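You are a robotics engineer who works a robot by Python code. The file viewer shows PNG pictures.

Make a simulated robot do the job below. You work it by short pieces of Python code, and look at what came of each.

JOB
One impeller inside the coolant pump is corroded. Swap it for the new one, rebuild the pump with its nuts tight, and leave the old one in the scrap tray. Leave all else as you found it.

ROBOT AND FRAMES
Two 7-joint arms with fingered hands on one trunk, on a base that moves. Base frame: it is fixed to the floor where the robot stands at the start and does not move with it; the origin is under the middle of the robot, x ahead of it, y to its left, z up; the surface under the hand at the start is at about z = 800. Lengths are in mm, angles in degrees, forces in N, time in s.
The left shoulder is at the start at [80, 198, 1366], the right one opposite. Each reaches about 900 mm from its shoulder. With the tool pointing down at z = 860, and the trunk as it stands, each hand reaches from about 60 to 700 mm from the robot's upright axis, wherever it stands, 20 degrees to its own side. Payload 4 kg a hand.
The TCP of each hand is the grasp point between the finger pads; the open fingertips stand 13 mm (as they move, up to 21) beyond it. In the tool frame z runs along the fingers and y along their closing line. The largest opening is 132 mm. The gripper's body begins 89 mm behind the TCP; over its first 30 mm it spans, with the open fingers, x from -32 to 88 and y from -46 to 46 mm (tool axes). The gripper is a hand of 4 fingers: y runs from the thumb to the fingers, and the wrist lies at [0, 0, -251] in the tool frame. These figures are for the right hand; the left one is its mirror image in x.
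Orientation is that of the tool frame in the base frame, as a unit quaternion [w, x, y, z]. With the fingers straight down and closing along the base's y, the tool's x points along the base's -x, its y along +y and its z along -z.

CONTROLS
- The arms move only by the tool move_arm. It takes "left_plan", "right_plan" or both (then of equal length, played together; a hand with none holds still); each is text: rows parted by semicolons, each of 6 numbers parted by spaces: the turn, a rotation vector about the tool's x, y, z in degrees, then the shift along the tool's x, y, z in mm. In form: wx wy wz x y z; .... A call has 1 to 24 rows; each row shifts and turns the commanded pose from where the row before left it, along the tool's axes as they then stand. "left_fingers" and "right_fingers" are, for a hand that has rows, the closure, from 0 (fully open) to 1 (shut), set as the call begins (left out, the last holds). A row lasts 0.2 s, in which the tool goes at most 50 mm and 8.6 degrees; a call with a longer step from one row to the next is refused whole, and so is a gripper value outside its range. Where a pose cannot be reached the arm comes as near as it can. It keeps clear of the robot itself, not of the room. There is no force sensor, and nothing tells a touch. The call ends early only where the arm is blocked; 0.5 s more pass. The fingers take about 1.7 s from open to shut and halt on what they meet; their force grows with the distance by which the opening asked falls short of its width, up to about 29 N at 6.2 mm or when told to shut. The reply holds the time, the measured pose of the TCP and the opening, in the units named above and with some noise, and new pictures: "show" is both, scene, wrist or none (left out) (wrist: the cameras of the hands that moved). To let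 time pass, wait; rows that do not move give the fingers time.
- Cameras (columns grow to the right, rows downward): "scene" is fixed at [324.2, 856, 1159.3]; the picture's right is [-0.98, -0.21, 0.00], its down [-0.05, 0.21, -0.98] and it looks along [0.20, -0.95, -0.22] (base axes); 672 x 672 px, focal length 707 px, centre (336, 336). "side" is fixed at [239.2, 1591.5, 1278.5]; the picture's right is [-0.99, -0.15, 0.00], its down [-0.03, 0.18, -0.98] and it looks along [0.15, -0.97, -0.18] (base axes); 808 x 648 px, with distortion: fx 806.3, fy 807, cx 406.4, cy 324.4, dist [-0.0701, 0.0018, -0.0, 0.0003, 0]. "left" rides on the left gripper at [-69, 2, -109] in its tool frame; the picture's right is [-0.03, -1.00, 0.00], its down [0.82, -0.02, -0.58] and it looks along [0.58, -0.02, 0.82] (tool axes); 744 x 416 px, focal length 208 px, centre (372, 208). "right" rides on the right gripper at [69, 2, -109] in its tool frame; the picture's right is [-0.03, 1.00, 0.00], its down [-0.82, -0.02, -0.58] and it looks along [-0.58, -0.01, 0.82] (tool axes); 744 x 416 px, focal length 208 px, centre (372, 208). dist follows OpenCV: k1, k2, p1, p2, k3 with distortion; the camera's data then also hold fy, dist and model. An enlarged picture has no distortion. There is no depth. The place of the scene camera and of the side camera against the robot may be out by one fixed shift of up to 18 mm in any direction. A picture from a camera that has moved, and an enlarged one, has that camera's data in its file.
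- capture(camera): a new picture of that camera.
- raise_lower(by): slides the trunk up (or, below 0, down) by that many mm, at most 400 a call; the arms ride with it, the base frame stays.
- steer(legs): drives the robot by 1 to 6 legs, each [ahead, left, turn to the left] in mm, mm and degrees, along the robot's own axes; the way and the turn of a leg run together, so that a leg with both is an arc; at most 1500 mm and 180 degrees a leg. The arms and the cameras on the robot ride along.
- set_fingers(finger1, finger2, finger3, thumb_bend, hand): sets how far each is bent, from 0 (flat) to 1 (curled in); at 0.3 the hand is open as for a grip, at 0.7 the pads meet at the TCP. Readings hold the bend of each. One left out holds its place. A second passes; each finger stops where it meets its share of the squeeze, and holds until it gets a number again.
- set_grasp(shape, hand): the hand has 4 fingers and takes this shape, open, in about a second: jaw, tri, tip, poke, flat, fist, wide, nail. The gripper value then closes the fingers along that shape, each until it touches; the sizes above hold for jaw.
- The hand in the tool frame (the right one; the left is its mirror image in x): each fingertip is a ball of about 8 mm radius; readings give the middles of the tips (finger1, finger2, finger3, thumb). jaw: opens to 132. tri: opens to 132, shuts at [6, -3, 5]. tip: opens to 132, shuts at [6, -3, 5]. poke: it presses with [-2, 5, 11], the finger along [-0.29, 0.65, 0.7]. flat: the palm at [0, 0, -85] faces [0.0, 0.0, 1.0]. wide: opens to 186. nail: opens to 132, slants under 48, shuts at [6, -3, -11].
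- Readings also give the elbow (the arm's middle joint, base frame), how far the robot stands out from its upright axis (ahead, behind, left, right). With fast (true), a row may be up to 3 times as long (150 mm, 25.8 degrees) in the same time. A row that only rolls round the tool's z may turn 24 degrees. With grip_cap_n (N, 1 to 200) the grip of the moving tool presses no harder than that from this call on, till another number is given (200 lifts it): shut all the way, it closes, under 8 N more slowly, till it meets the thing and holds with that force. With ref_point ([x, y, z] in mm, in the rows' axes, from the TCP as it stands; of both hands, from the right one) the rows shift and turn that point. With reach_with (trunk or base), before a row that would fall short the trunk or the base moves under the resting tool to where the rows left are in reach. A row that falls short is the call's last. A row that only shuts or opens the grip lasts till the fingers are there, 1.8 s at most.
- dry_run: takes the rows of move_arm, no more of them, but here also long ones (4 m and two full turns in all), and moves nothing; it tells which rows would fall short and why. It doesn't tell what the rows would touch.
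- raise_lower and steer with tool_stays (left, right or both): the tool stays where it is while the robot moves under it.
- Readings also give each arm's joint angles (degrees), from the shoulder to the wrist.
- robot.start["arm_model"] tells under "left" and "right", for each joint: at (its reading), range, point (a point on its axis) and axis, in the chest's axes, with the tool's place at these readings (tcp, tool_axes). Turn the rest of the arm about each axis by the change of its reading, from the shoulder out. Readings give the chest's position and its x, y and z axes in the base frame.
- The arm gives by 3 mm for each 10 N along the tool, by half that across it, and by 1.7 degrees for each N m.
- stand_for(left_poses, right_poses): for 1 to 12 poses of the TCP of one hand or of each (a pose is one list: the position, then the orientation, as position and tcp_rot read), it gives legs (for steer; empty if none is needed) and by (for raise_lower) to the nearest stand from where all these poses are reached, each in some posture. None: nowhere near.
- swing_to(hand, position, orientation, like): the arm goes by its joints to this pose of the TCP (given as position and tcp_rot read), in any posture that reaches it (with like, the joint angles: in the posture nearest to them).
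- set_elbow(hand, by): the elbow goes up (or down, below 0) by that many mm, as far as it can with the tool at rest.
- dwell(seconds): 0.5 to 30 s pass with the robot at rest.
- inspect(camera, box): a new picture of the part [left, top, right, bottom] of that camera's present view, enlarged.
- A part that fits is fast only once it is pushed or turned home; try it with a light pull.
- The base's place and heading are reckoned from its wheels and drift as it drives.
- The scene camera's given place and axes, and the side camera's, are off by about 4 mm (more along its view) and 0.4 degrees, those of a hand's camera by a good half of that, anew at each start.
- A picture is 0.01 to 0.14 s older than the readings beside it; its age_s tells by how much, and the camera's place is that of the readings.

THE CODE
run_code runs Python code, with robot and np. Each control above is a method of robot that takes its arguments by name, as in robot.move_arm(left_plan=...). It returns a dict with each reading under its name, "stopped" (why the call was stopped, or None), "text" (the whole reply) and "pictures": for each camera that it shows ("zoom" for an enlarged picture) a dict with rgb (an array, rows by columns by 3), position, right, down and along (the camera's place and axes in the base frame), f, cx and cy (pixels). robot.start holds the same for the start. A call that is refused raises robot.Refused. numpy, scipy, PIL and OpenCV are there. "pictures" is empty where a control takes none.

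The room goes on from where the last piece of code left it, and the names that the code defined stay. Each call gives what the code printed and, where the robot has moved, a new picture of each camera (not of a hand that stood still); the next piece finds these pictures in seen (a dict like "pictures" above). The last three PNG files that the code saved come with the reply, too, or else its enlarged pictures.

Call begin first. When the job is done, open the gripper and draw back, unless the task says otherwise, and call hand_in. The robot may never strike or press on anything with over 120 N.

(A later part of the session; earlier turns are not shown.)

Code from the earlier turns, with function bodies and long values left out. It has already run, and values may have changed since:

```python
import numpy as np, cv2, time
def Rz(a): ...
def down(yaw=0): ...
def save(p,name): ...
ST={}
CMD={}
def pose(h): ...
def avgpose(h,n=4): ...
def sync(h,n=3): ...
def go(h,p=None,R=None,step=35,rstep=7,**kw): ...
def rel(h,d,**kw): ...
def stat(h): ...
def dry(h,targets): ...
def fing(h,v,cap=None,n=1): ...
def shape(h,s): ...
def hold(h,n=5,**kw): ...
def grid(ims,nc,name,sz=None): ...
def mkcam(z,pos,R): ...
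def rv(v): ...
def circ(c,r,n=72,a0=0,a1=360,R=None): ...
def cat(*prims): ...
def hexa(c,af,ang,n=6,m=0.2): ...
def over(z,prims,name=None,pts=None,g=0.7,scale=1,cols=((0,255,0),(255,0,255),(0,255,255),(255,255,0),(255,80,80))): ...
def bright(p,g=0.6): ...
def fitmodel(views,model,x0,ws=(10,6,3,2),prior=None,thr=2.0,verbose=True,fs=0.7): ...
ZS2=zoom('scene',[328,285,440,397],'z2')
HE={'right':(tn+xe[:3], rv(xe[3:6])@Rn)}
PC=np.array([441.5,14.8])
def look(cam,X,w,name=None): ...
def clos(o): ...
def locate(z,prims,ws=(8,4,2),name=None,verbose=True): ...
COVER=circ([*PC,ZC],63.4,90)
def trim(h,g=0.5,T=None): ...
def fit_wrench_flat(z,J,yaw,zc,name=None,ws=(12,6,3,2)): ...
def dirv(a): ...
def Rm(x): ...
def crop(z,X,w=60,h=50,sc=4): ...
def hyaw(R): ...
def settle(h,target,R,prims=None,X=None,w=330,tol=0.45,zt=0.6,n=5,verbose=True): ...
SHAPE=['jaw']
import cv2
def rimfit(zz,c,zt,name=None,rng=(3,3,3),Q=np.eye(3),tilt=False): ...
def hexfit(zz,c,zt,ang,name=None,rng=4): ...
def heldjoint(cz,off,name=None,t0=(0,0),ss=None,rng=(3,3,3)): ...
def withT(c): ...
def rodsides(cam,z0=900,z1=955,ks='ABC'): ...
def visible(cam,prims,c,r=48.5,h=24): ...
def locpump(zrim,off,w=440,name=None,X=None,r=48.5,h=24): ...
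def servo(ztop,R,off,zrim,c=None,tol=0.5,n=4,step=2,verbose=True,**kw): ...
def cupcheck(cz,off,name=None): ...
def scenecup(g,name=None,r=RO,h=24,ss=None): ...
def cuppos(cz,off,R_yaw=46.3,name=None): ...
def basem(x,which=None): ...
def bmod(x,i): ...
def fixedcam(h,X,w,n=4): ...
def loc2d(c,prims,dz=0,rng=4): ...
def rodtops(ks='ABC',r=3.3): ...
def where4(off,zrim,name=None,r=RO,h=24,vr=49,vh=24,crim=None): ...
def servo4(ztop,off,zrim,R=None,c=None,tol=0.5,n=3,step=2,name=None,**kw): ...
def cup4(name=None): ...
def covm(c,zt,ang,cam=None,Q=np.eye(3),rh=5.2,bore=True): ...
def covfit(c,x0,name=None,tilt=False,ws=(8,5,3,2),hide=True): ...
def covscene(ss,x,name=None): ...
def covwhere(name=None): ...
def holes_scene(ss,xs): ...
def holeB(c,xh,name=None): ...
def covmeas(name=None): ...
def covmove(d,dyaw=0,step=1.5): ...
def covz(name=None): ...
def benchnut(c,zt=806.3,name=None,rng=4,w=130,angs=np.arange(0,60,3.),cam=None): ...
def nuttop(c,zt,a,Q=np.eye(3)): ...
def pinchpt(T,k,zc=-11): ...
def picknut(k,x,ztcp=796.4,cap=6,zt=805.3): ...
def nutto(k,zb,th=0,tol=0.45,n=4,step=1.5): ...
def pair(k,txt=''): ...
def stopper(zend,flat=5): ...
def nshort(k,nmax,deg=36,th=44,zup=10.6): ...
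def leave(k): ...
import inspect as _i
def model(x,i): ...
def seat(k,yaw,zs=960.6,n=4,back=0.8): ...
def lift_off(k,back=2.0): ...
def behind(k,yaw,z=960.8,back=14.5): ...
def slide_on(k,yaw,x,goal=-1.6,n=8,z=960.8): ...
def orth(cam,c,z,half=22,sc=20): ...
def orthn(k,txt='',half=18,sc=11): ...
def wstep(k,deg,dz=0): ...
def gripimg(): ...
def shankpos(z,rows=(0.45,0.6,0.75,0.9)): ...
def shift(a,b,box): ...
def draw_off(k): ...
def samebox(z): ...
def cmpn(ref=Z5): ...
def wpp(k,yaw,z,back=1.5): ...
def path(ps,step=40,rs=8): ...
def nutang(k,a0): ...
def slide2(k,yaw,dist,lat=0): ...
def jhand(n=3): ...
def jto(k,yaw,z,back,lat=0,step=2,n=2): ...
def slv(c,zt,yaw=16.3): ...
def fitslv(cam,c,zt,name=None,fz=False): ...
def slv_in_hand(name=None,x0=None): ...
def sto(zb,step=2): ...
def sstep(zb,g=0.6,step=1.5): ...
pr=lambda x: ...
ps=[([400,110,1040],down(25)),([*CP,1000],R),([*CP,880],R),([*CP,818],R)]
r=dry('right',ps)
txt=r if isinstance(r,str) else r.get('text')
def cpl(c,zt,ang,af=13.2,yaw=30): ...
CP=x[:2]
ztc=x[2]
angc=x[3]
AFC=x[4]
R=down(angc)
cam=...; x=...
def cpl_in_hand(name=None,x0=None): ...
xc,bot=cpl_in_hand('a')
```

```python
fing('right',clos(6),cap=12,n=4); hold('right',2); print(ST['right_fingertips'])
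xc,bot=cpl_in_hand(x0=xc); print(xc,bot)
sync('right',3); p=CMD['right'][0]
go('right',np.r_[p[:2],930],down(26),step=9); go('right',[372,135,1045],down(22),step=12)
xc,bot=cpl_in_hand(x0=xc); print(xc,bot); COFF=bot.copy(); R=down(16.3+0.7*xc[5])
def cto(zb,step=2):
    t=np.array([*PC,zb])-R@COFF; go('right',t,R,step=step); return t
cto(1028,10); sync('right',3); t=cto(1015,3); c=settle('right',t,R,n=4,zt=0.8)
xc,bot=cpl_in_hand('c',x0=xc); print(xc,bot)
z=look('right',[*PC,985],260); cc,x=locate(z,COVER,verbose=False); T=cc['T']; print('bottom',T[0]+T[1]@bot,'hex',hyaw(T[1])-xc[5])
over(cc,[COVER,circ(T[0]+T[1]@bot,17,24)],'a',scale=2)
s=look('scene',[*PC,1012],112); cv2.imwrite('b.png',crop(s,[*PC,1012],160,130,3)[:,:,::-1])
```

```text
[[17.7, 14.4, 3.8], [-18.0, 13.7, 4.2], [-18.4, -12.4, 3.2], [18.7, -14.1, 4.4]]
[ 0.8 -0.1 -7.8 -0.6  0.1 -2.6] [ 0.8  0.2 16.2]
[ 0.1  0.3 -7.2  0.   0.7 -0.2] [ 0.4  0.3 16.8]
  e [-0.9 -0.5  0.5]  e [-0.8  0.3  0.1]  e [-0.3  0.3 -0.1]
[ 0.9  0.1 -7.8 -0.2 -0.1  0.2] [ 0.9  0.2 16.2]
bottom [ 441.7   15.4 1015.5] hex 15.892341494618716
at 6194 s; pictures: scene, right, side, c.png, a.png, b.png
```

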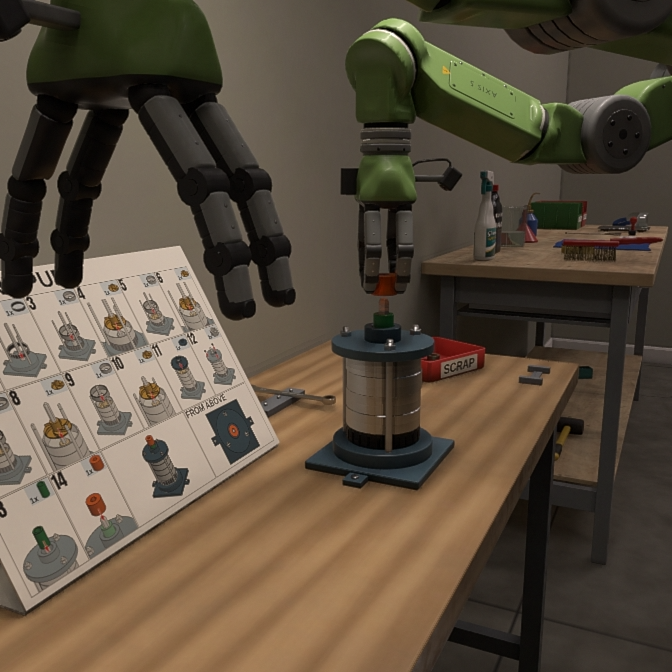

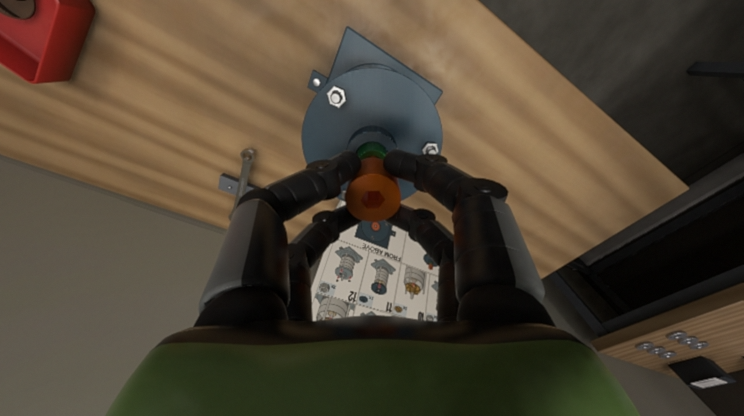

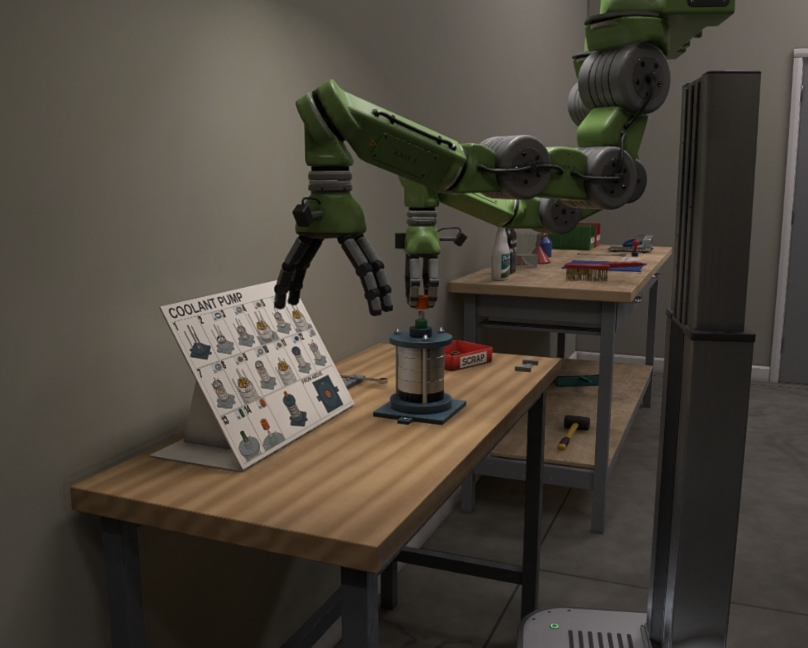

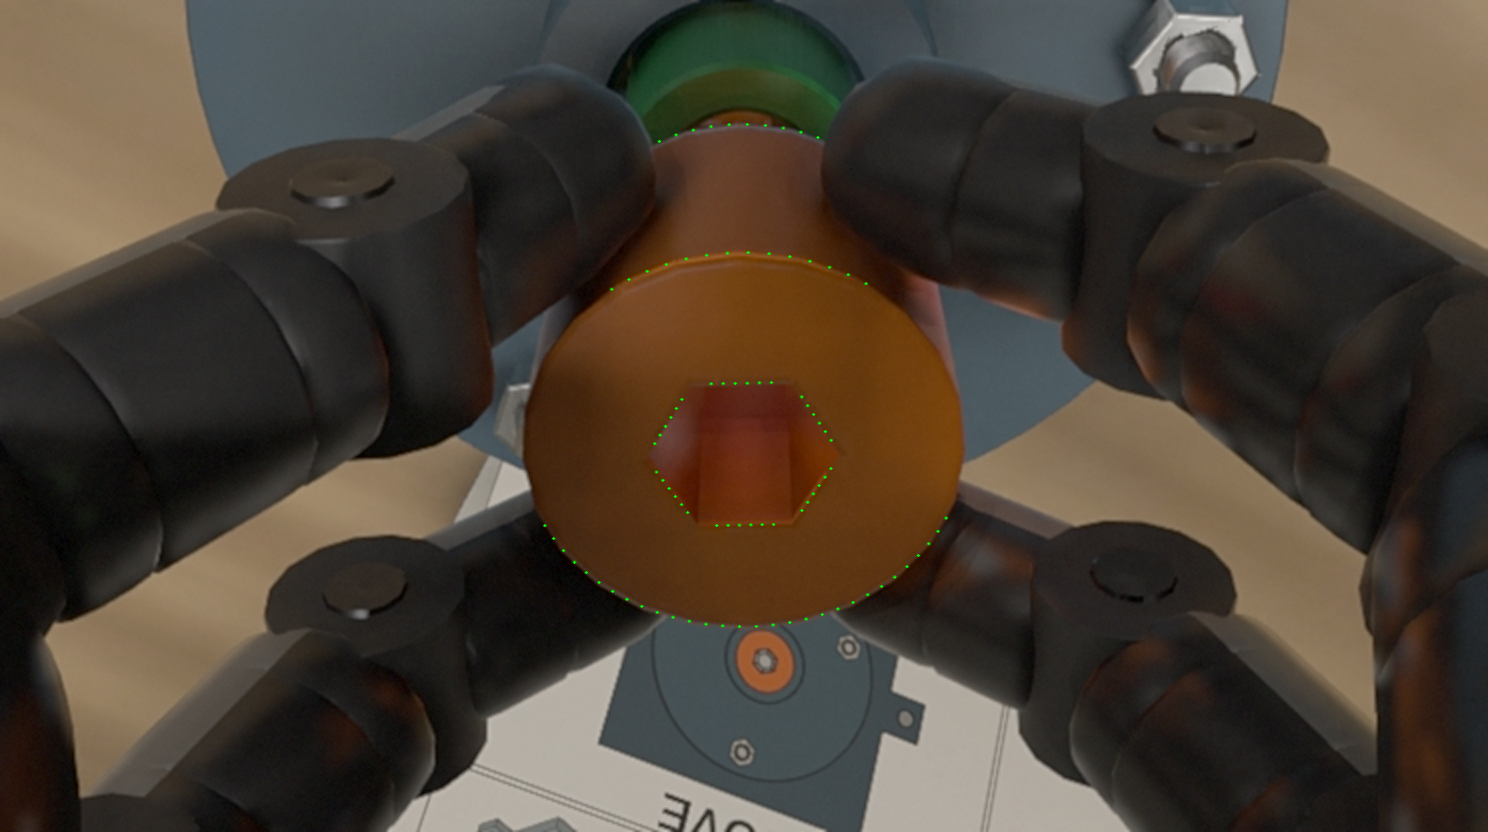

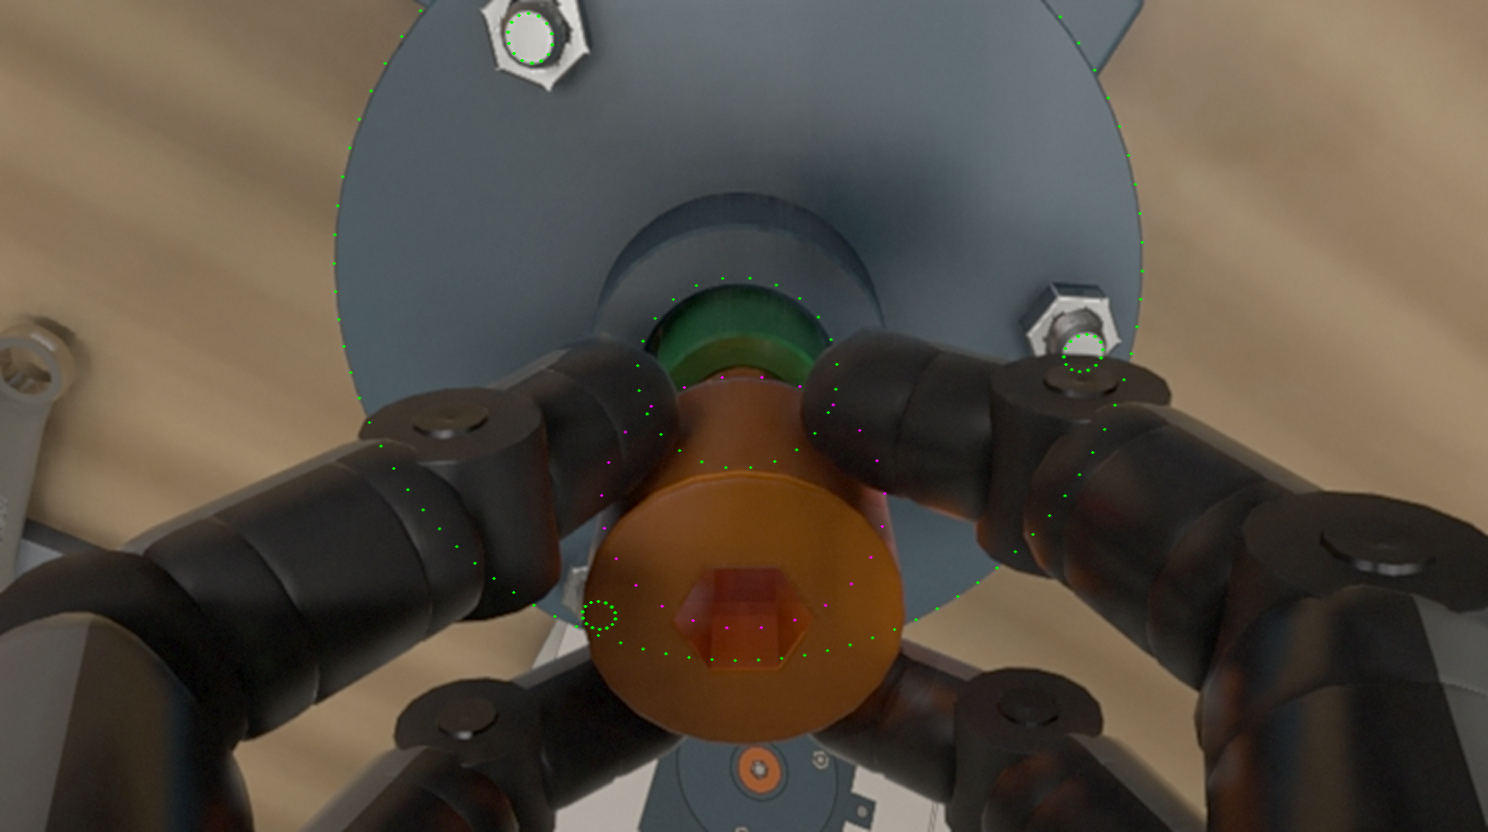

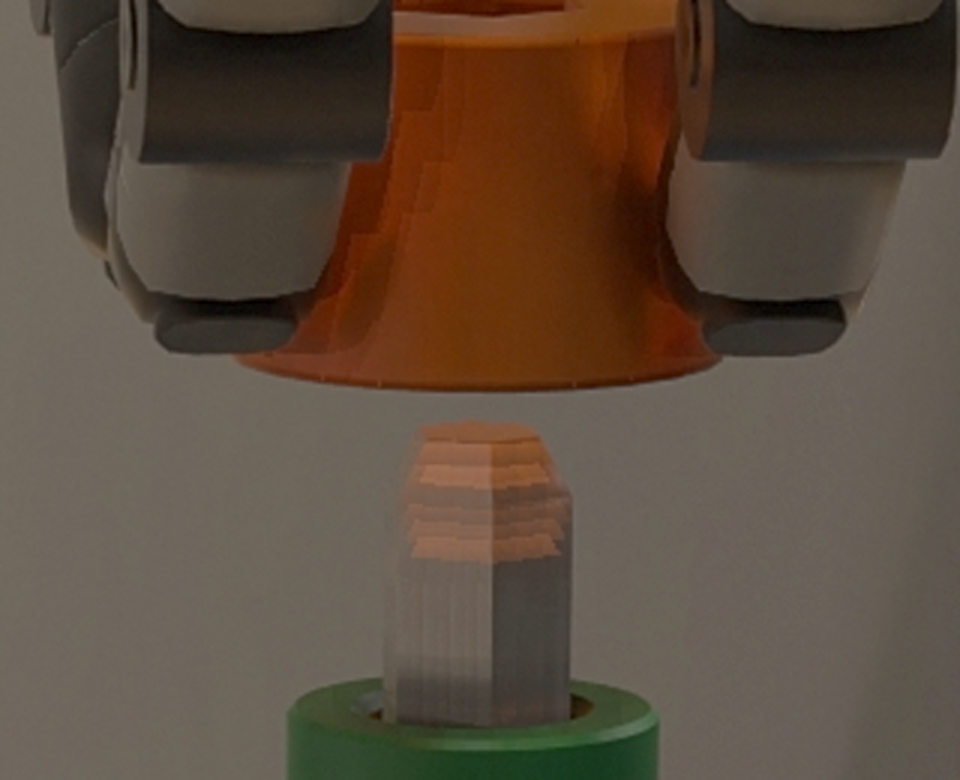

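```python
ims=[]; COFF=np.array([0.8,0.3,16.2])
def cstep(zb,g=0.6,step=1.2):
    global xc
    t=cto(zb,step); z=look('right',[*PC,975],300); cc,x=locate(z,COVER,verbose=False); T=cc['T']; e=T[0]-t; trim('right',g,T)
    xc,bot=cpl_in_hand(x0=xc); b=T[0]+T[1]@bot
    print(zb,'e',np.round(e,1),'in hand',np.round(xc,1),'bottom',np.round(b-np.r_[PC,0],1))
    s=look('scene',[*PC,1005],112); im=np.ascontiguousarray(crop(s,[*PC,1005],140,170,1.1)); cv2.putText(im,str(zb),(5,22),0,0.7,(255,255,0),2); ims.append(im)
    return xc,e
for zb in (1011,1007,1003,998,993):
    xc,e=cstep(zb)
    if xc[2]<-9.8 or np.abs(xc[3:5]).max()>4 or e[2]>2.5: print('hangs'); break
grid(ims,5,'a')
```

```text
1011 e [ 1.   0.8 -0.1] in hand [ 1.   0.2 -7.9 -0.2 -0.1  0.1] bottom [   1.     0.8 1011. ]
1007 e [ 1.  -1.2  0.2] in hand [ 0.9  0.2 -7.8 -0.2 -0.2 -0.1] bottom [   0.8   -1.2 1007.2]
1003 e [ 0.5 -0.3  0.6] in hand [ 0.9  0.2 -7.8 -0.2 -0.2 -0.3] bottom [   0.3   -0.3 1003.6]
998 e [-0.5  0.3  0. ] in hand [ 0.5  0.3 -7.5  0.3  0.8  0. ] bottom [ -0.3   0.1 997.7]
993 e [-0.2  0.5 -0.1] in hand [ 0.5  0.3 -7.5  0.1  0.5 -0.1] bottom [ -0.    0.3 992.6]
at 6201 s; pictures: scene, right, side, a.png
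```

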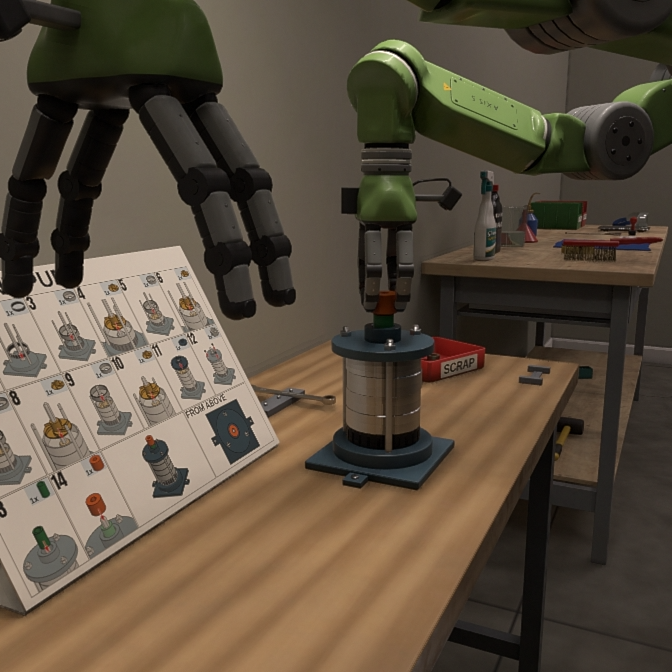

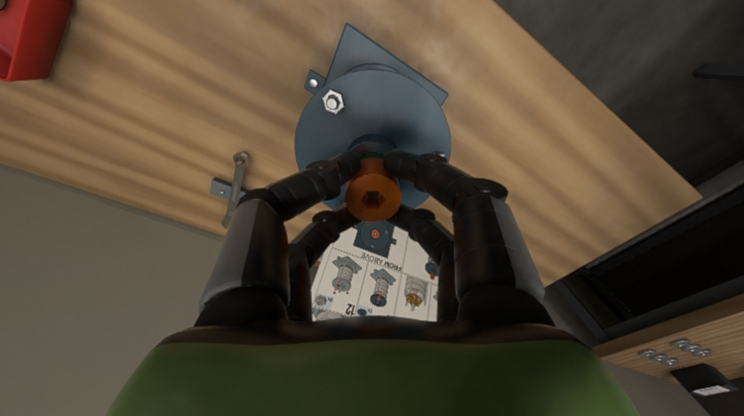

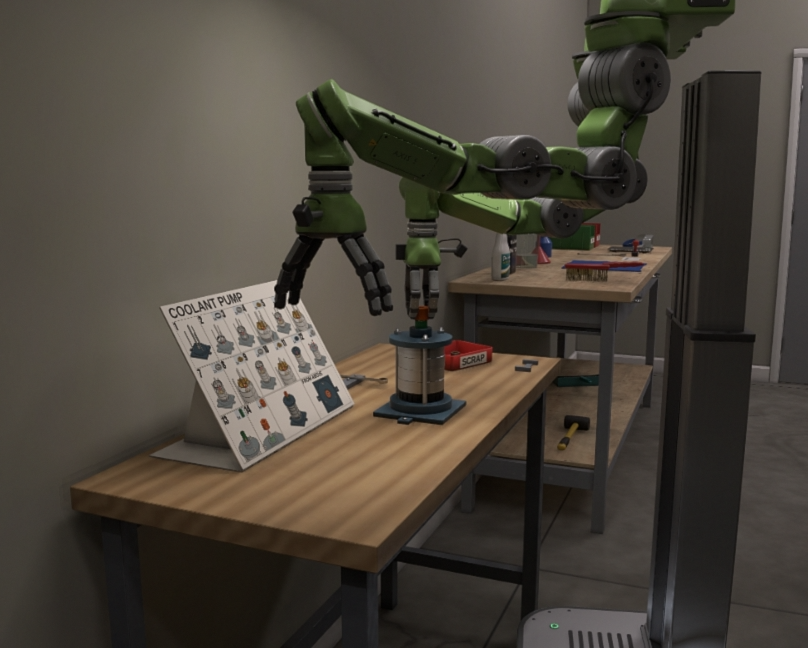

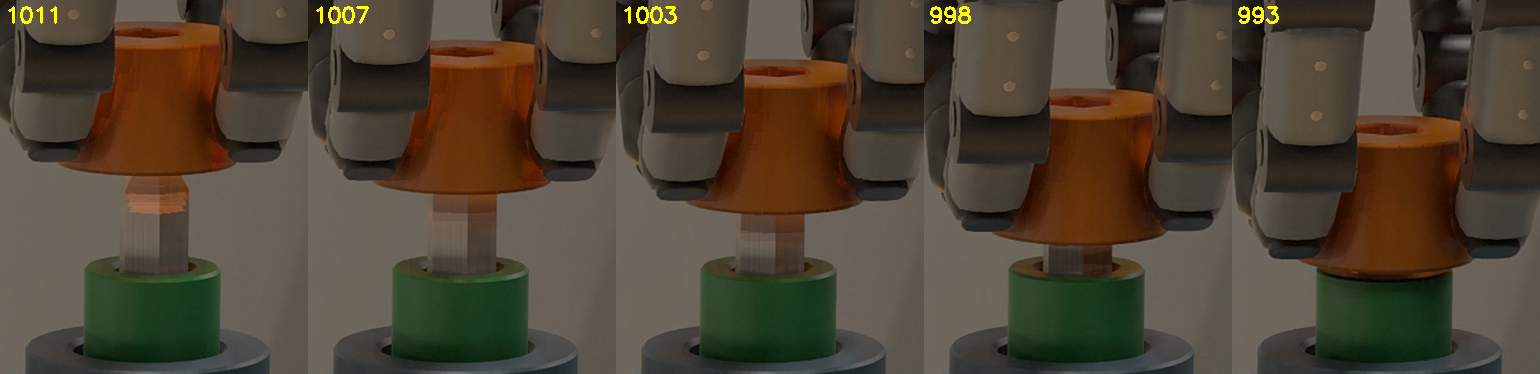

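```python
ims=[]
xc,e=cstep(990.5,step=0.8); xc,e=cstep(988.8,g=0.0,step=0.8)
rel('right',[0,0,1.0],step=1)
fing('right',clos(22),cap=12,n=4); fing('right',clos(52),cap=12,n=4)
rel('right',[0,0,14],step=3); rel('right',[0,0,45],step=8)
now=samebox(ZS2); g0=bright(ZS2['rgb']); g1=bright(now['rgb']); cv2.imwrite('b.png',np.hstack([g0,g1])[:,:,::-1])
a0=cv2.cvtColor(g0,cv2.COLOR_RGB2GRAY); a1=cv2.cvtColor(g1,cv2.COLOR_RGB2GRAY); ov=np.dstack([a0,a1,a1]); cv2.imwrite('a.png',cv2.resize(ov[20:300,200:480],None,fx=3.5,fy=3.5,interpolation=cv2.INTER_CUBIC)[:,:,::-1])
save(bright(look('right',[*PC,1000],200)),'c')
```

```text
990.5 e [-0.1 -0.3  0.6] in hand [ 0.9  0.4 -7.8  0.1 -0.1 -2.5] bottom [ -0.1  -0.2 991.1]
988.8 e [0.3 0.3 1.5] in hand [ 0.8  0.1 -8.2  0.2  0.5  0.2] bottom [  0.1   0.1 990.8]
at 6209 s; pictures: scene, right, side, b.png, a.png, c.png
```

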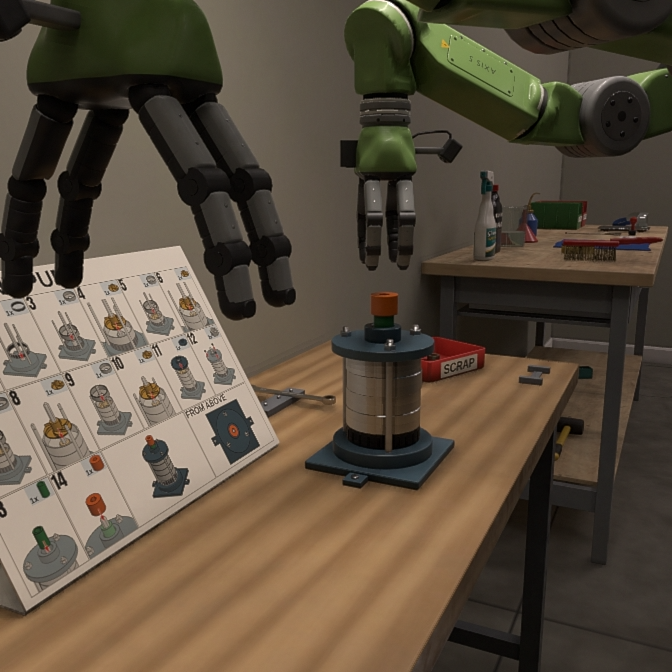

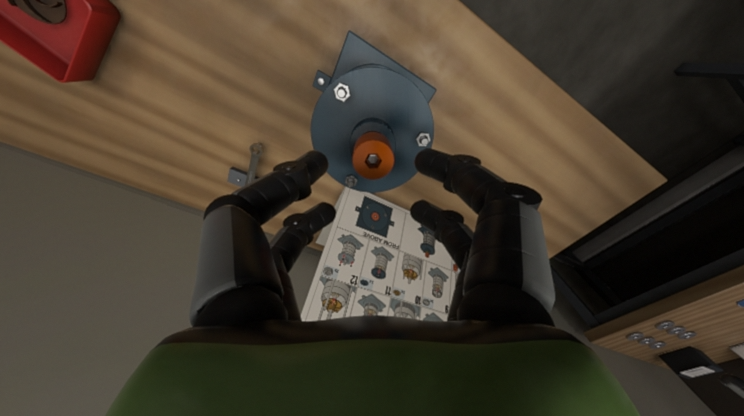

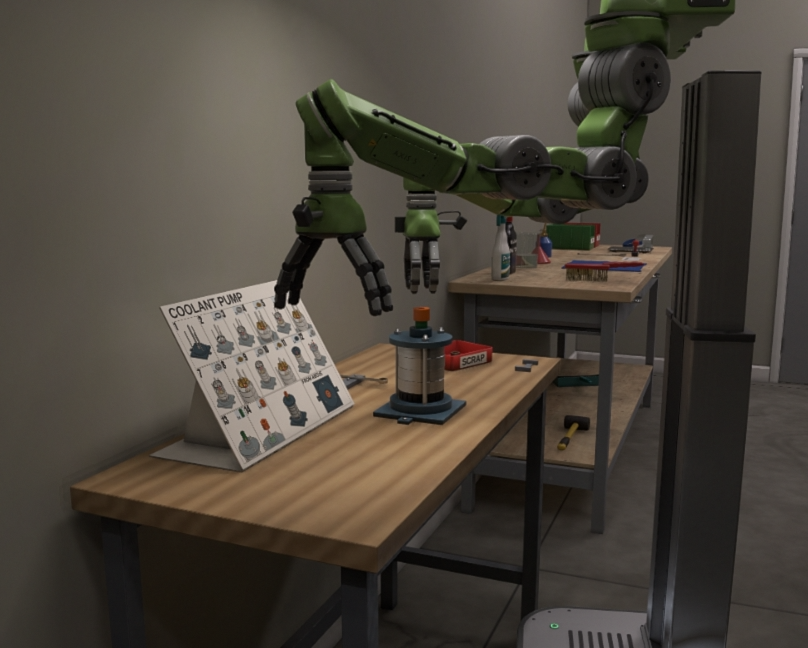

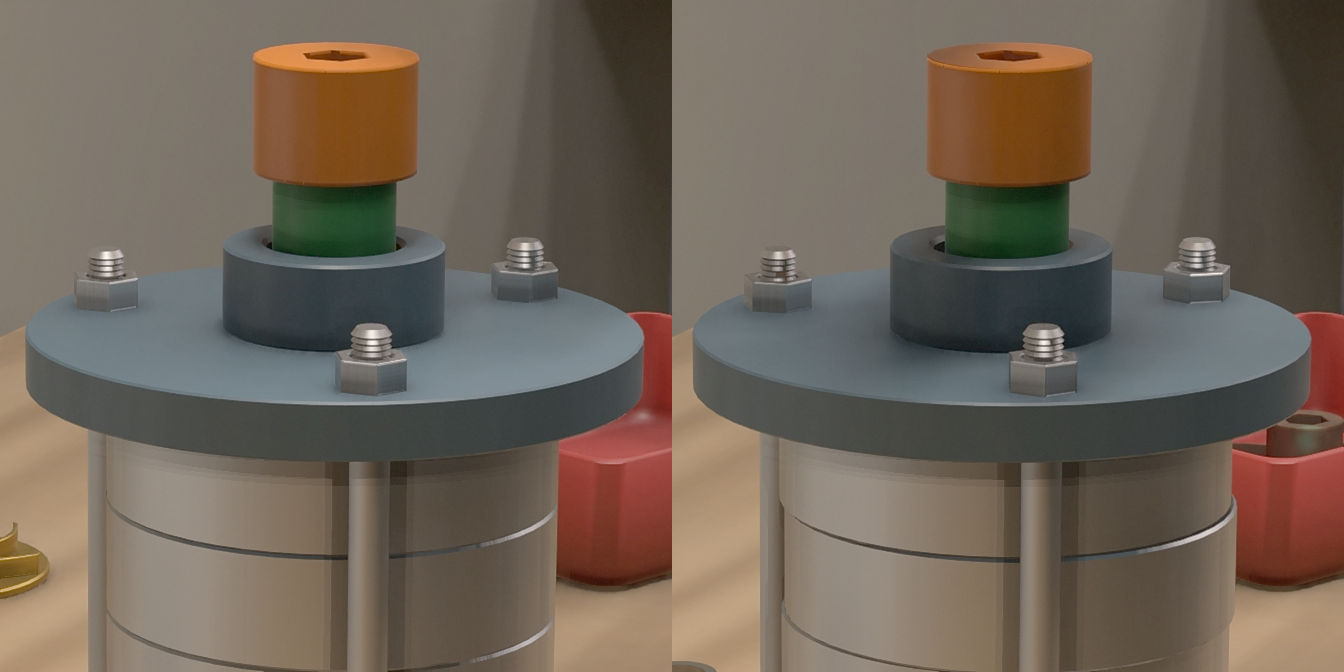

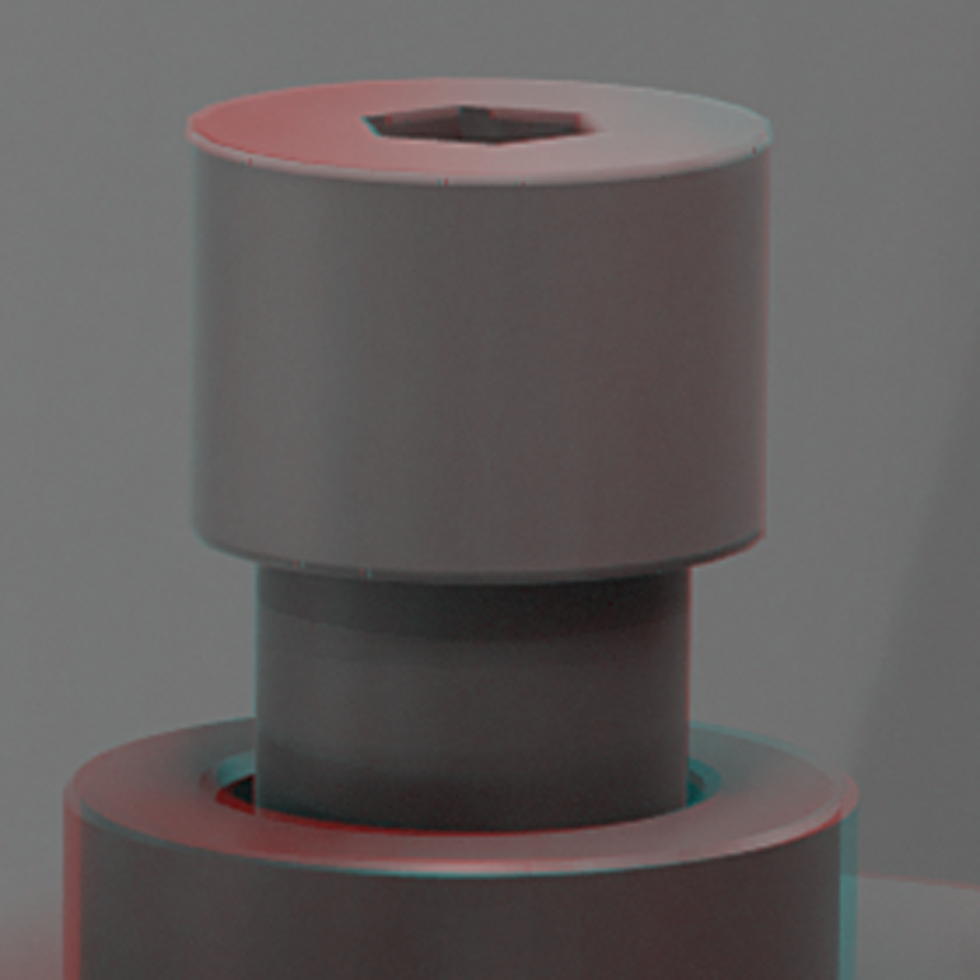

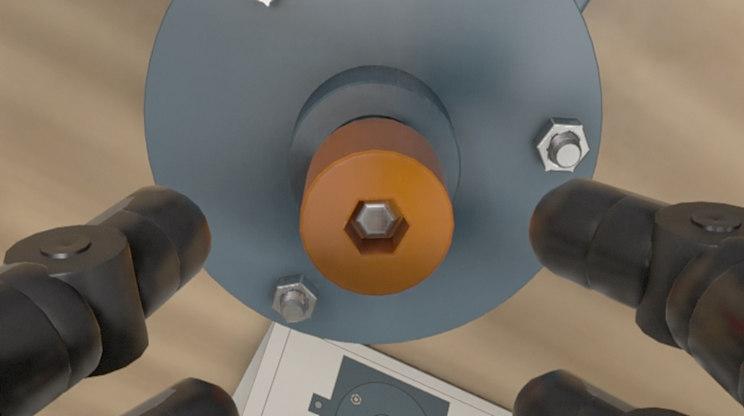

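```python
sync('right',3)
go('right',[520,-140,1050],down(-5),step=22,rstep=5); go('right',[585,-175,930],down(-13.2),step=20,rstep=5)
shape('right','nail'); SHAPE[0]='nail'; fing('right',clos(24),cap=200,n=8); sync('right',3)
go('right',[590,-175,850],down(-13.2),step=14); stat('right')
cam=fixedcam('right',[590,-176,814],330,3)
xw=fit_wrench_flat(cam,[700,-200],-13.2,813.2,'a'); RING=xw[:2]-150*dirv(xw[2]); print(xw,RING)
HR=np.array([303.7,-169.4]); HY=-103.65; HT=HR+39*dirv(HY); G=RING+39*dirv(xw[2]); print(G,HT)
ps=[([*G,808],down(xw[2])),([*G,850],down(xw[2])),([520,-200,850],down(-30)),([430,-215,850],down(-60)),([350,-212,850],down(-90)),([*HT,850],down(HY)),([*HT,798],down(HY))]
r=dry('right',ps); print((r if isinstance(r,str) else r.get('text'))[:700])
```

```text
right pos [ 591.8 -174.9  850.8] err [1.8 0.1 0.8] [-0.1 -0.1  0.1] open 22.5 q [-2.4, 24.3, 20.9, 35.7, 150.5, 96.8, 76.2] chest 1434.5 t 6222.7
fit n 69 of 124 med 0.29 inl 0.87
[ 699.1 -200.3  -13.2] [ 553.  -166.1]
[ 591. -175.] [ 294.5 -207.3]
every row is in reach
right fingertips at the last pose, as now bent (base frame): [[320.0, -194.0, 809.0], [312.0, -229.0, 809.0], [273.0, -219.0, 809.0], [281.0, -184.0, 808.0]]
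at 6224 s; pictures: scene, right, side, a.png
```

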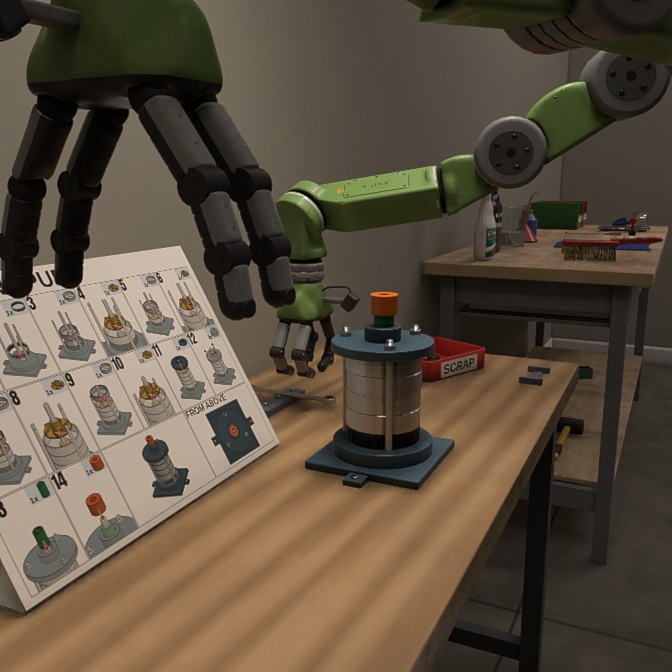

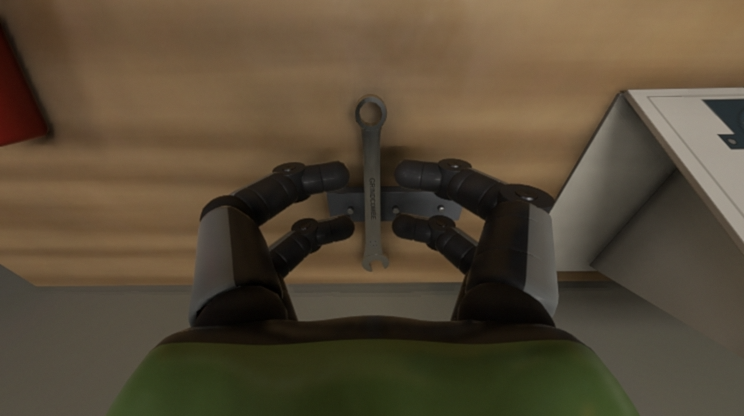

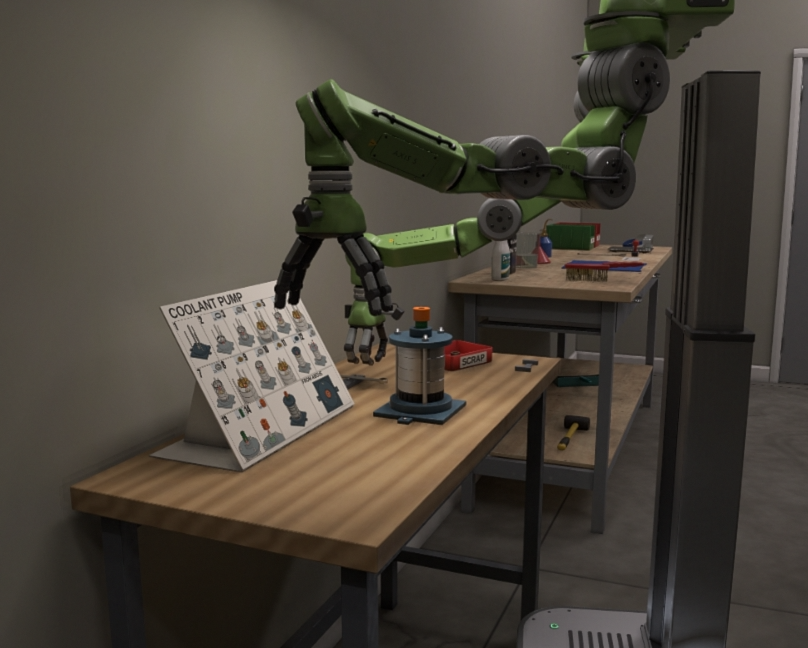

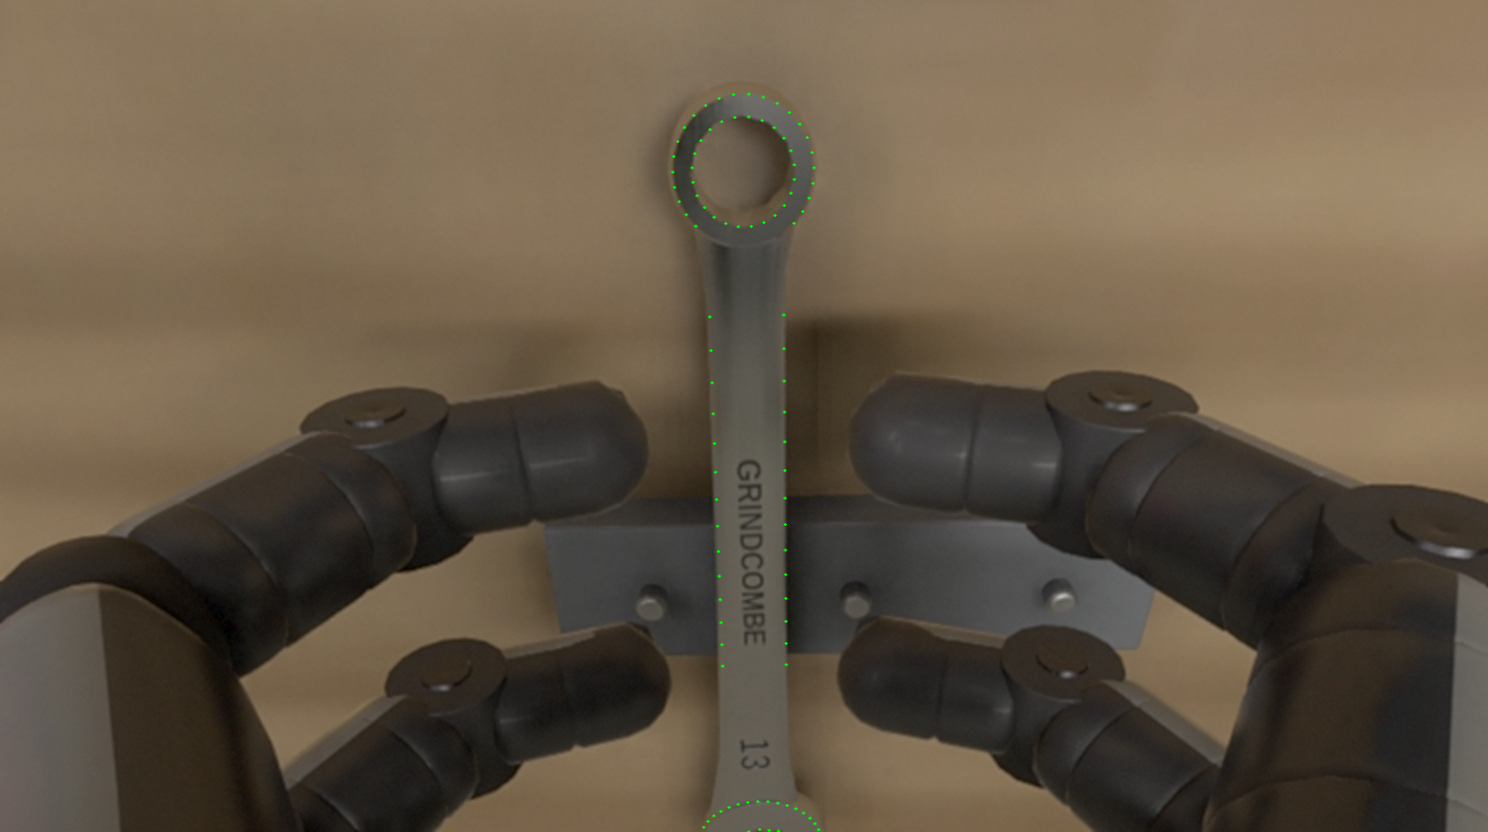

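```python
print(G,HR,HY,HT)
print(stat('right'))
p=robot.capture(camera='right')
```

```text
[ 591. -175.] [ 303.7 -169.4] -103.65 [ 294.5 -207.3]
right pos [ 592.1 -175.2  850.9] err [ 2.1 -0.2  0.9] [-0.1 -0.1  0.1] open 22.5 q [-2.4, 24.1, 21.1, 35.9, 150.5, 96.9, 76.1] chest 1434.5 t 6224.2
None
at 6224 s; pictures: none, as the robot has not moved
```

```python
z=fixedcam('right',np.array([600,-177,813.]),200,4)
print(type(z), z.keys() if isinstance(z,dict) else None)
r=fit_wrench_flat(z,np.array([699.1,-200.3]),-13.2,813.2,'fw')
print(r)
p=robot.capture(camera='right')['pictures']['right']
save(p,'rr')
```

```text
<class 'dict'> dict_keys(['position', 'right', 'down', 'along', 'f', 'cx', 'cy', 'age_s', 'rgb', 'tcp', 'cmd', 'cam', 'T'])
fit n 24 of 124 med 0.27 inl 0.67
[ 699.2 -200.2  -13.1]
at 6226 s; pictures: scene, side, fw.png, rr.png
```

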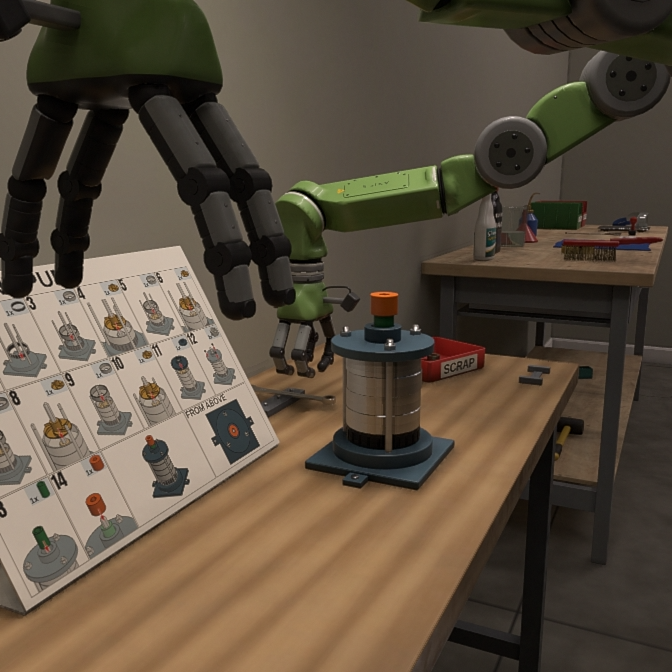

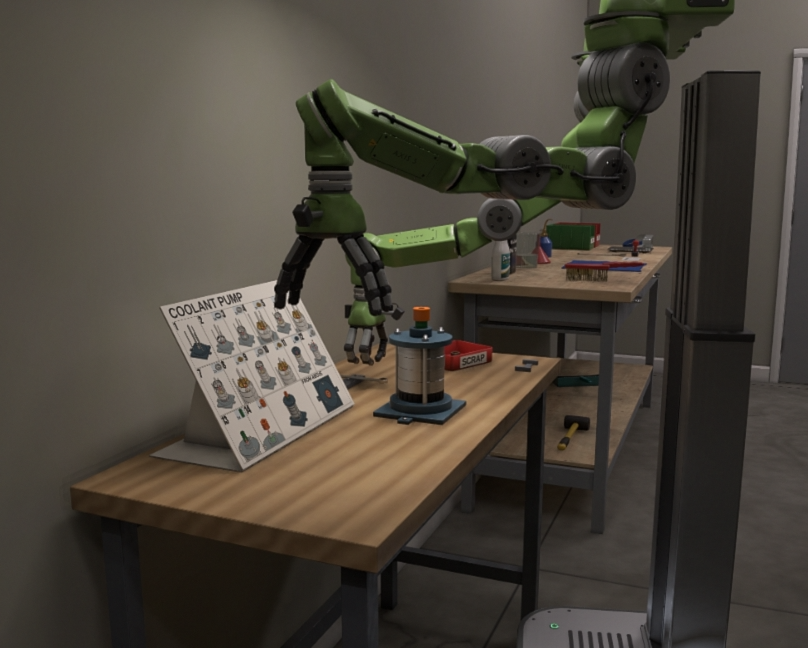

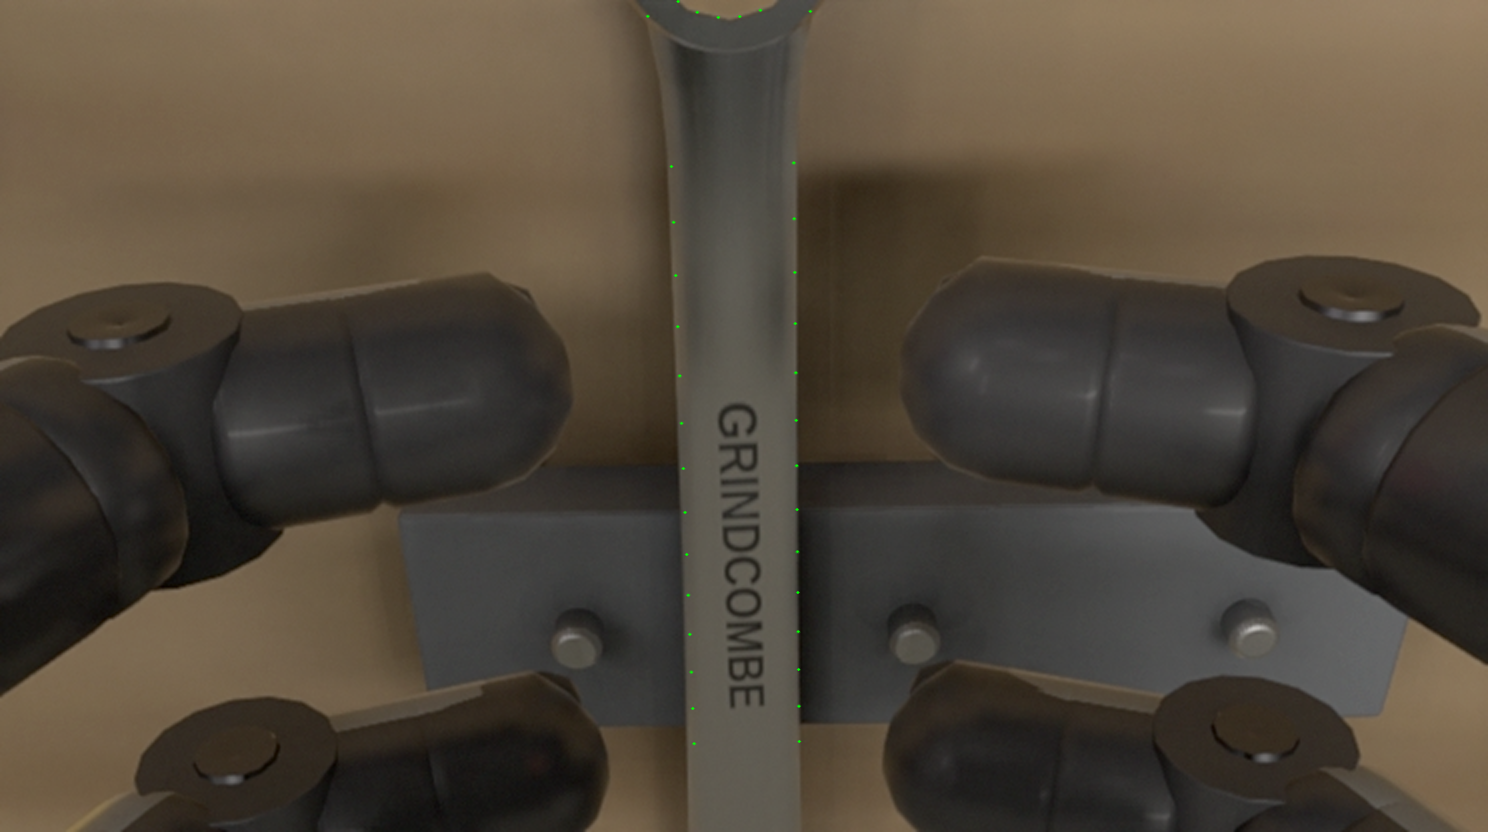

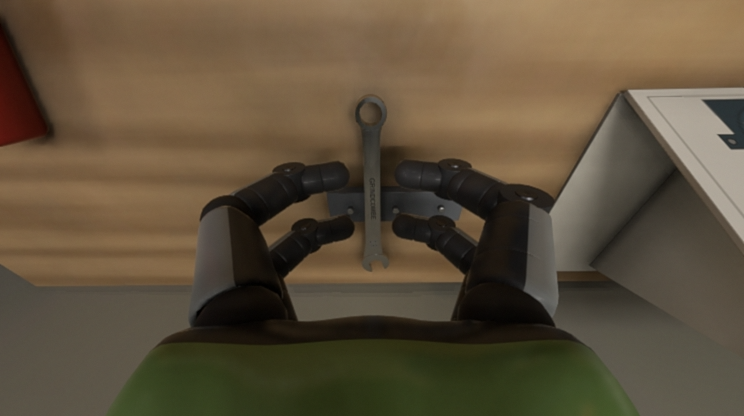

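```python
sync('right',3)
Rw=down(-13.2)
go('right',np.array([G[0],G[1],830.]),Rw,step=10)
hold('right',2)
go('right',np.array([G[0],G[1],816.]),Rw,step=5)
hold('right',3)
stat('right')
print(avgpose('right',4))
z=fixedcam('right',np.array([600,-177,813.]),160,4)
r=fit_wrench_flat(z,np.array([699.1,-200.3]),-13.2,813.2,'fw')
print(r)
look('scene',np.array([600,-177,813.]),200,'sc')
```

```text
right pos [ 591.7 -174.7  815. ] err [ 0.7  0.3 -1. ] [ 0.2 -0.  -0.5] open 22.5 q [-2.3, 30.7, 12.1, 30.6, 154.9, 87.1, 80.4] chest 1434.5 t 6231.0
(array([ 591.7, -174.8,  814.9]), array([[-1. ,  0.2,  0. ],
       [ 0.2,  1. ,  0. ],
       [ 0. ,  0. , -1. ]]))
fit n 15 of 124 med 0.26 inl 1.0
[ 668.5 -193.8  -13.5]
at 6235 s; pictures: scene, right, side, fw.png, sc.png
```

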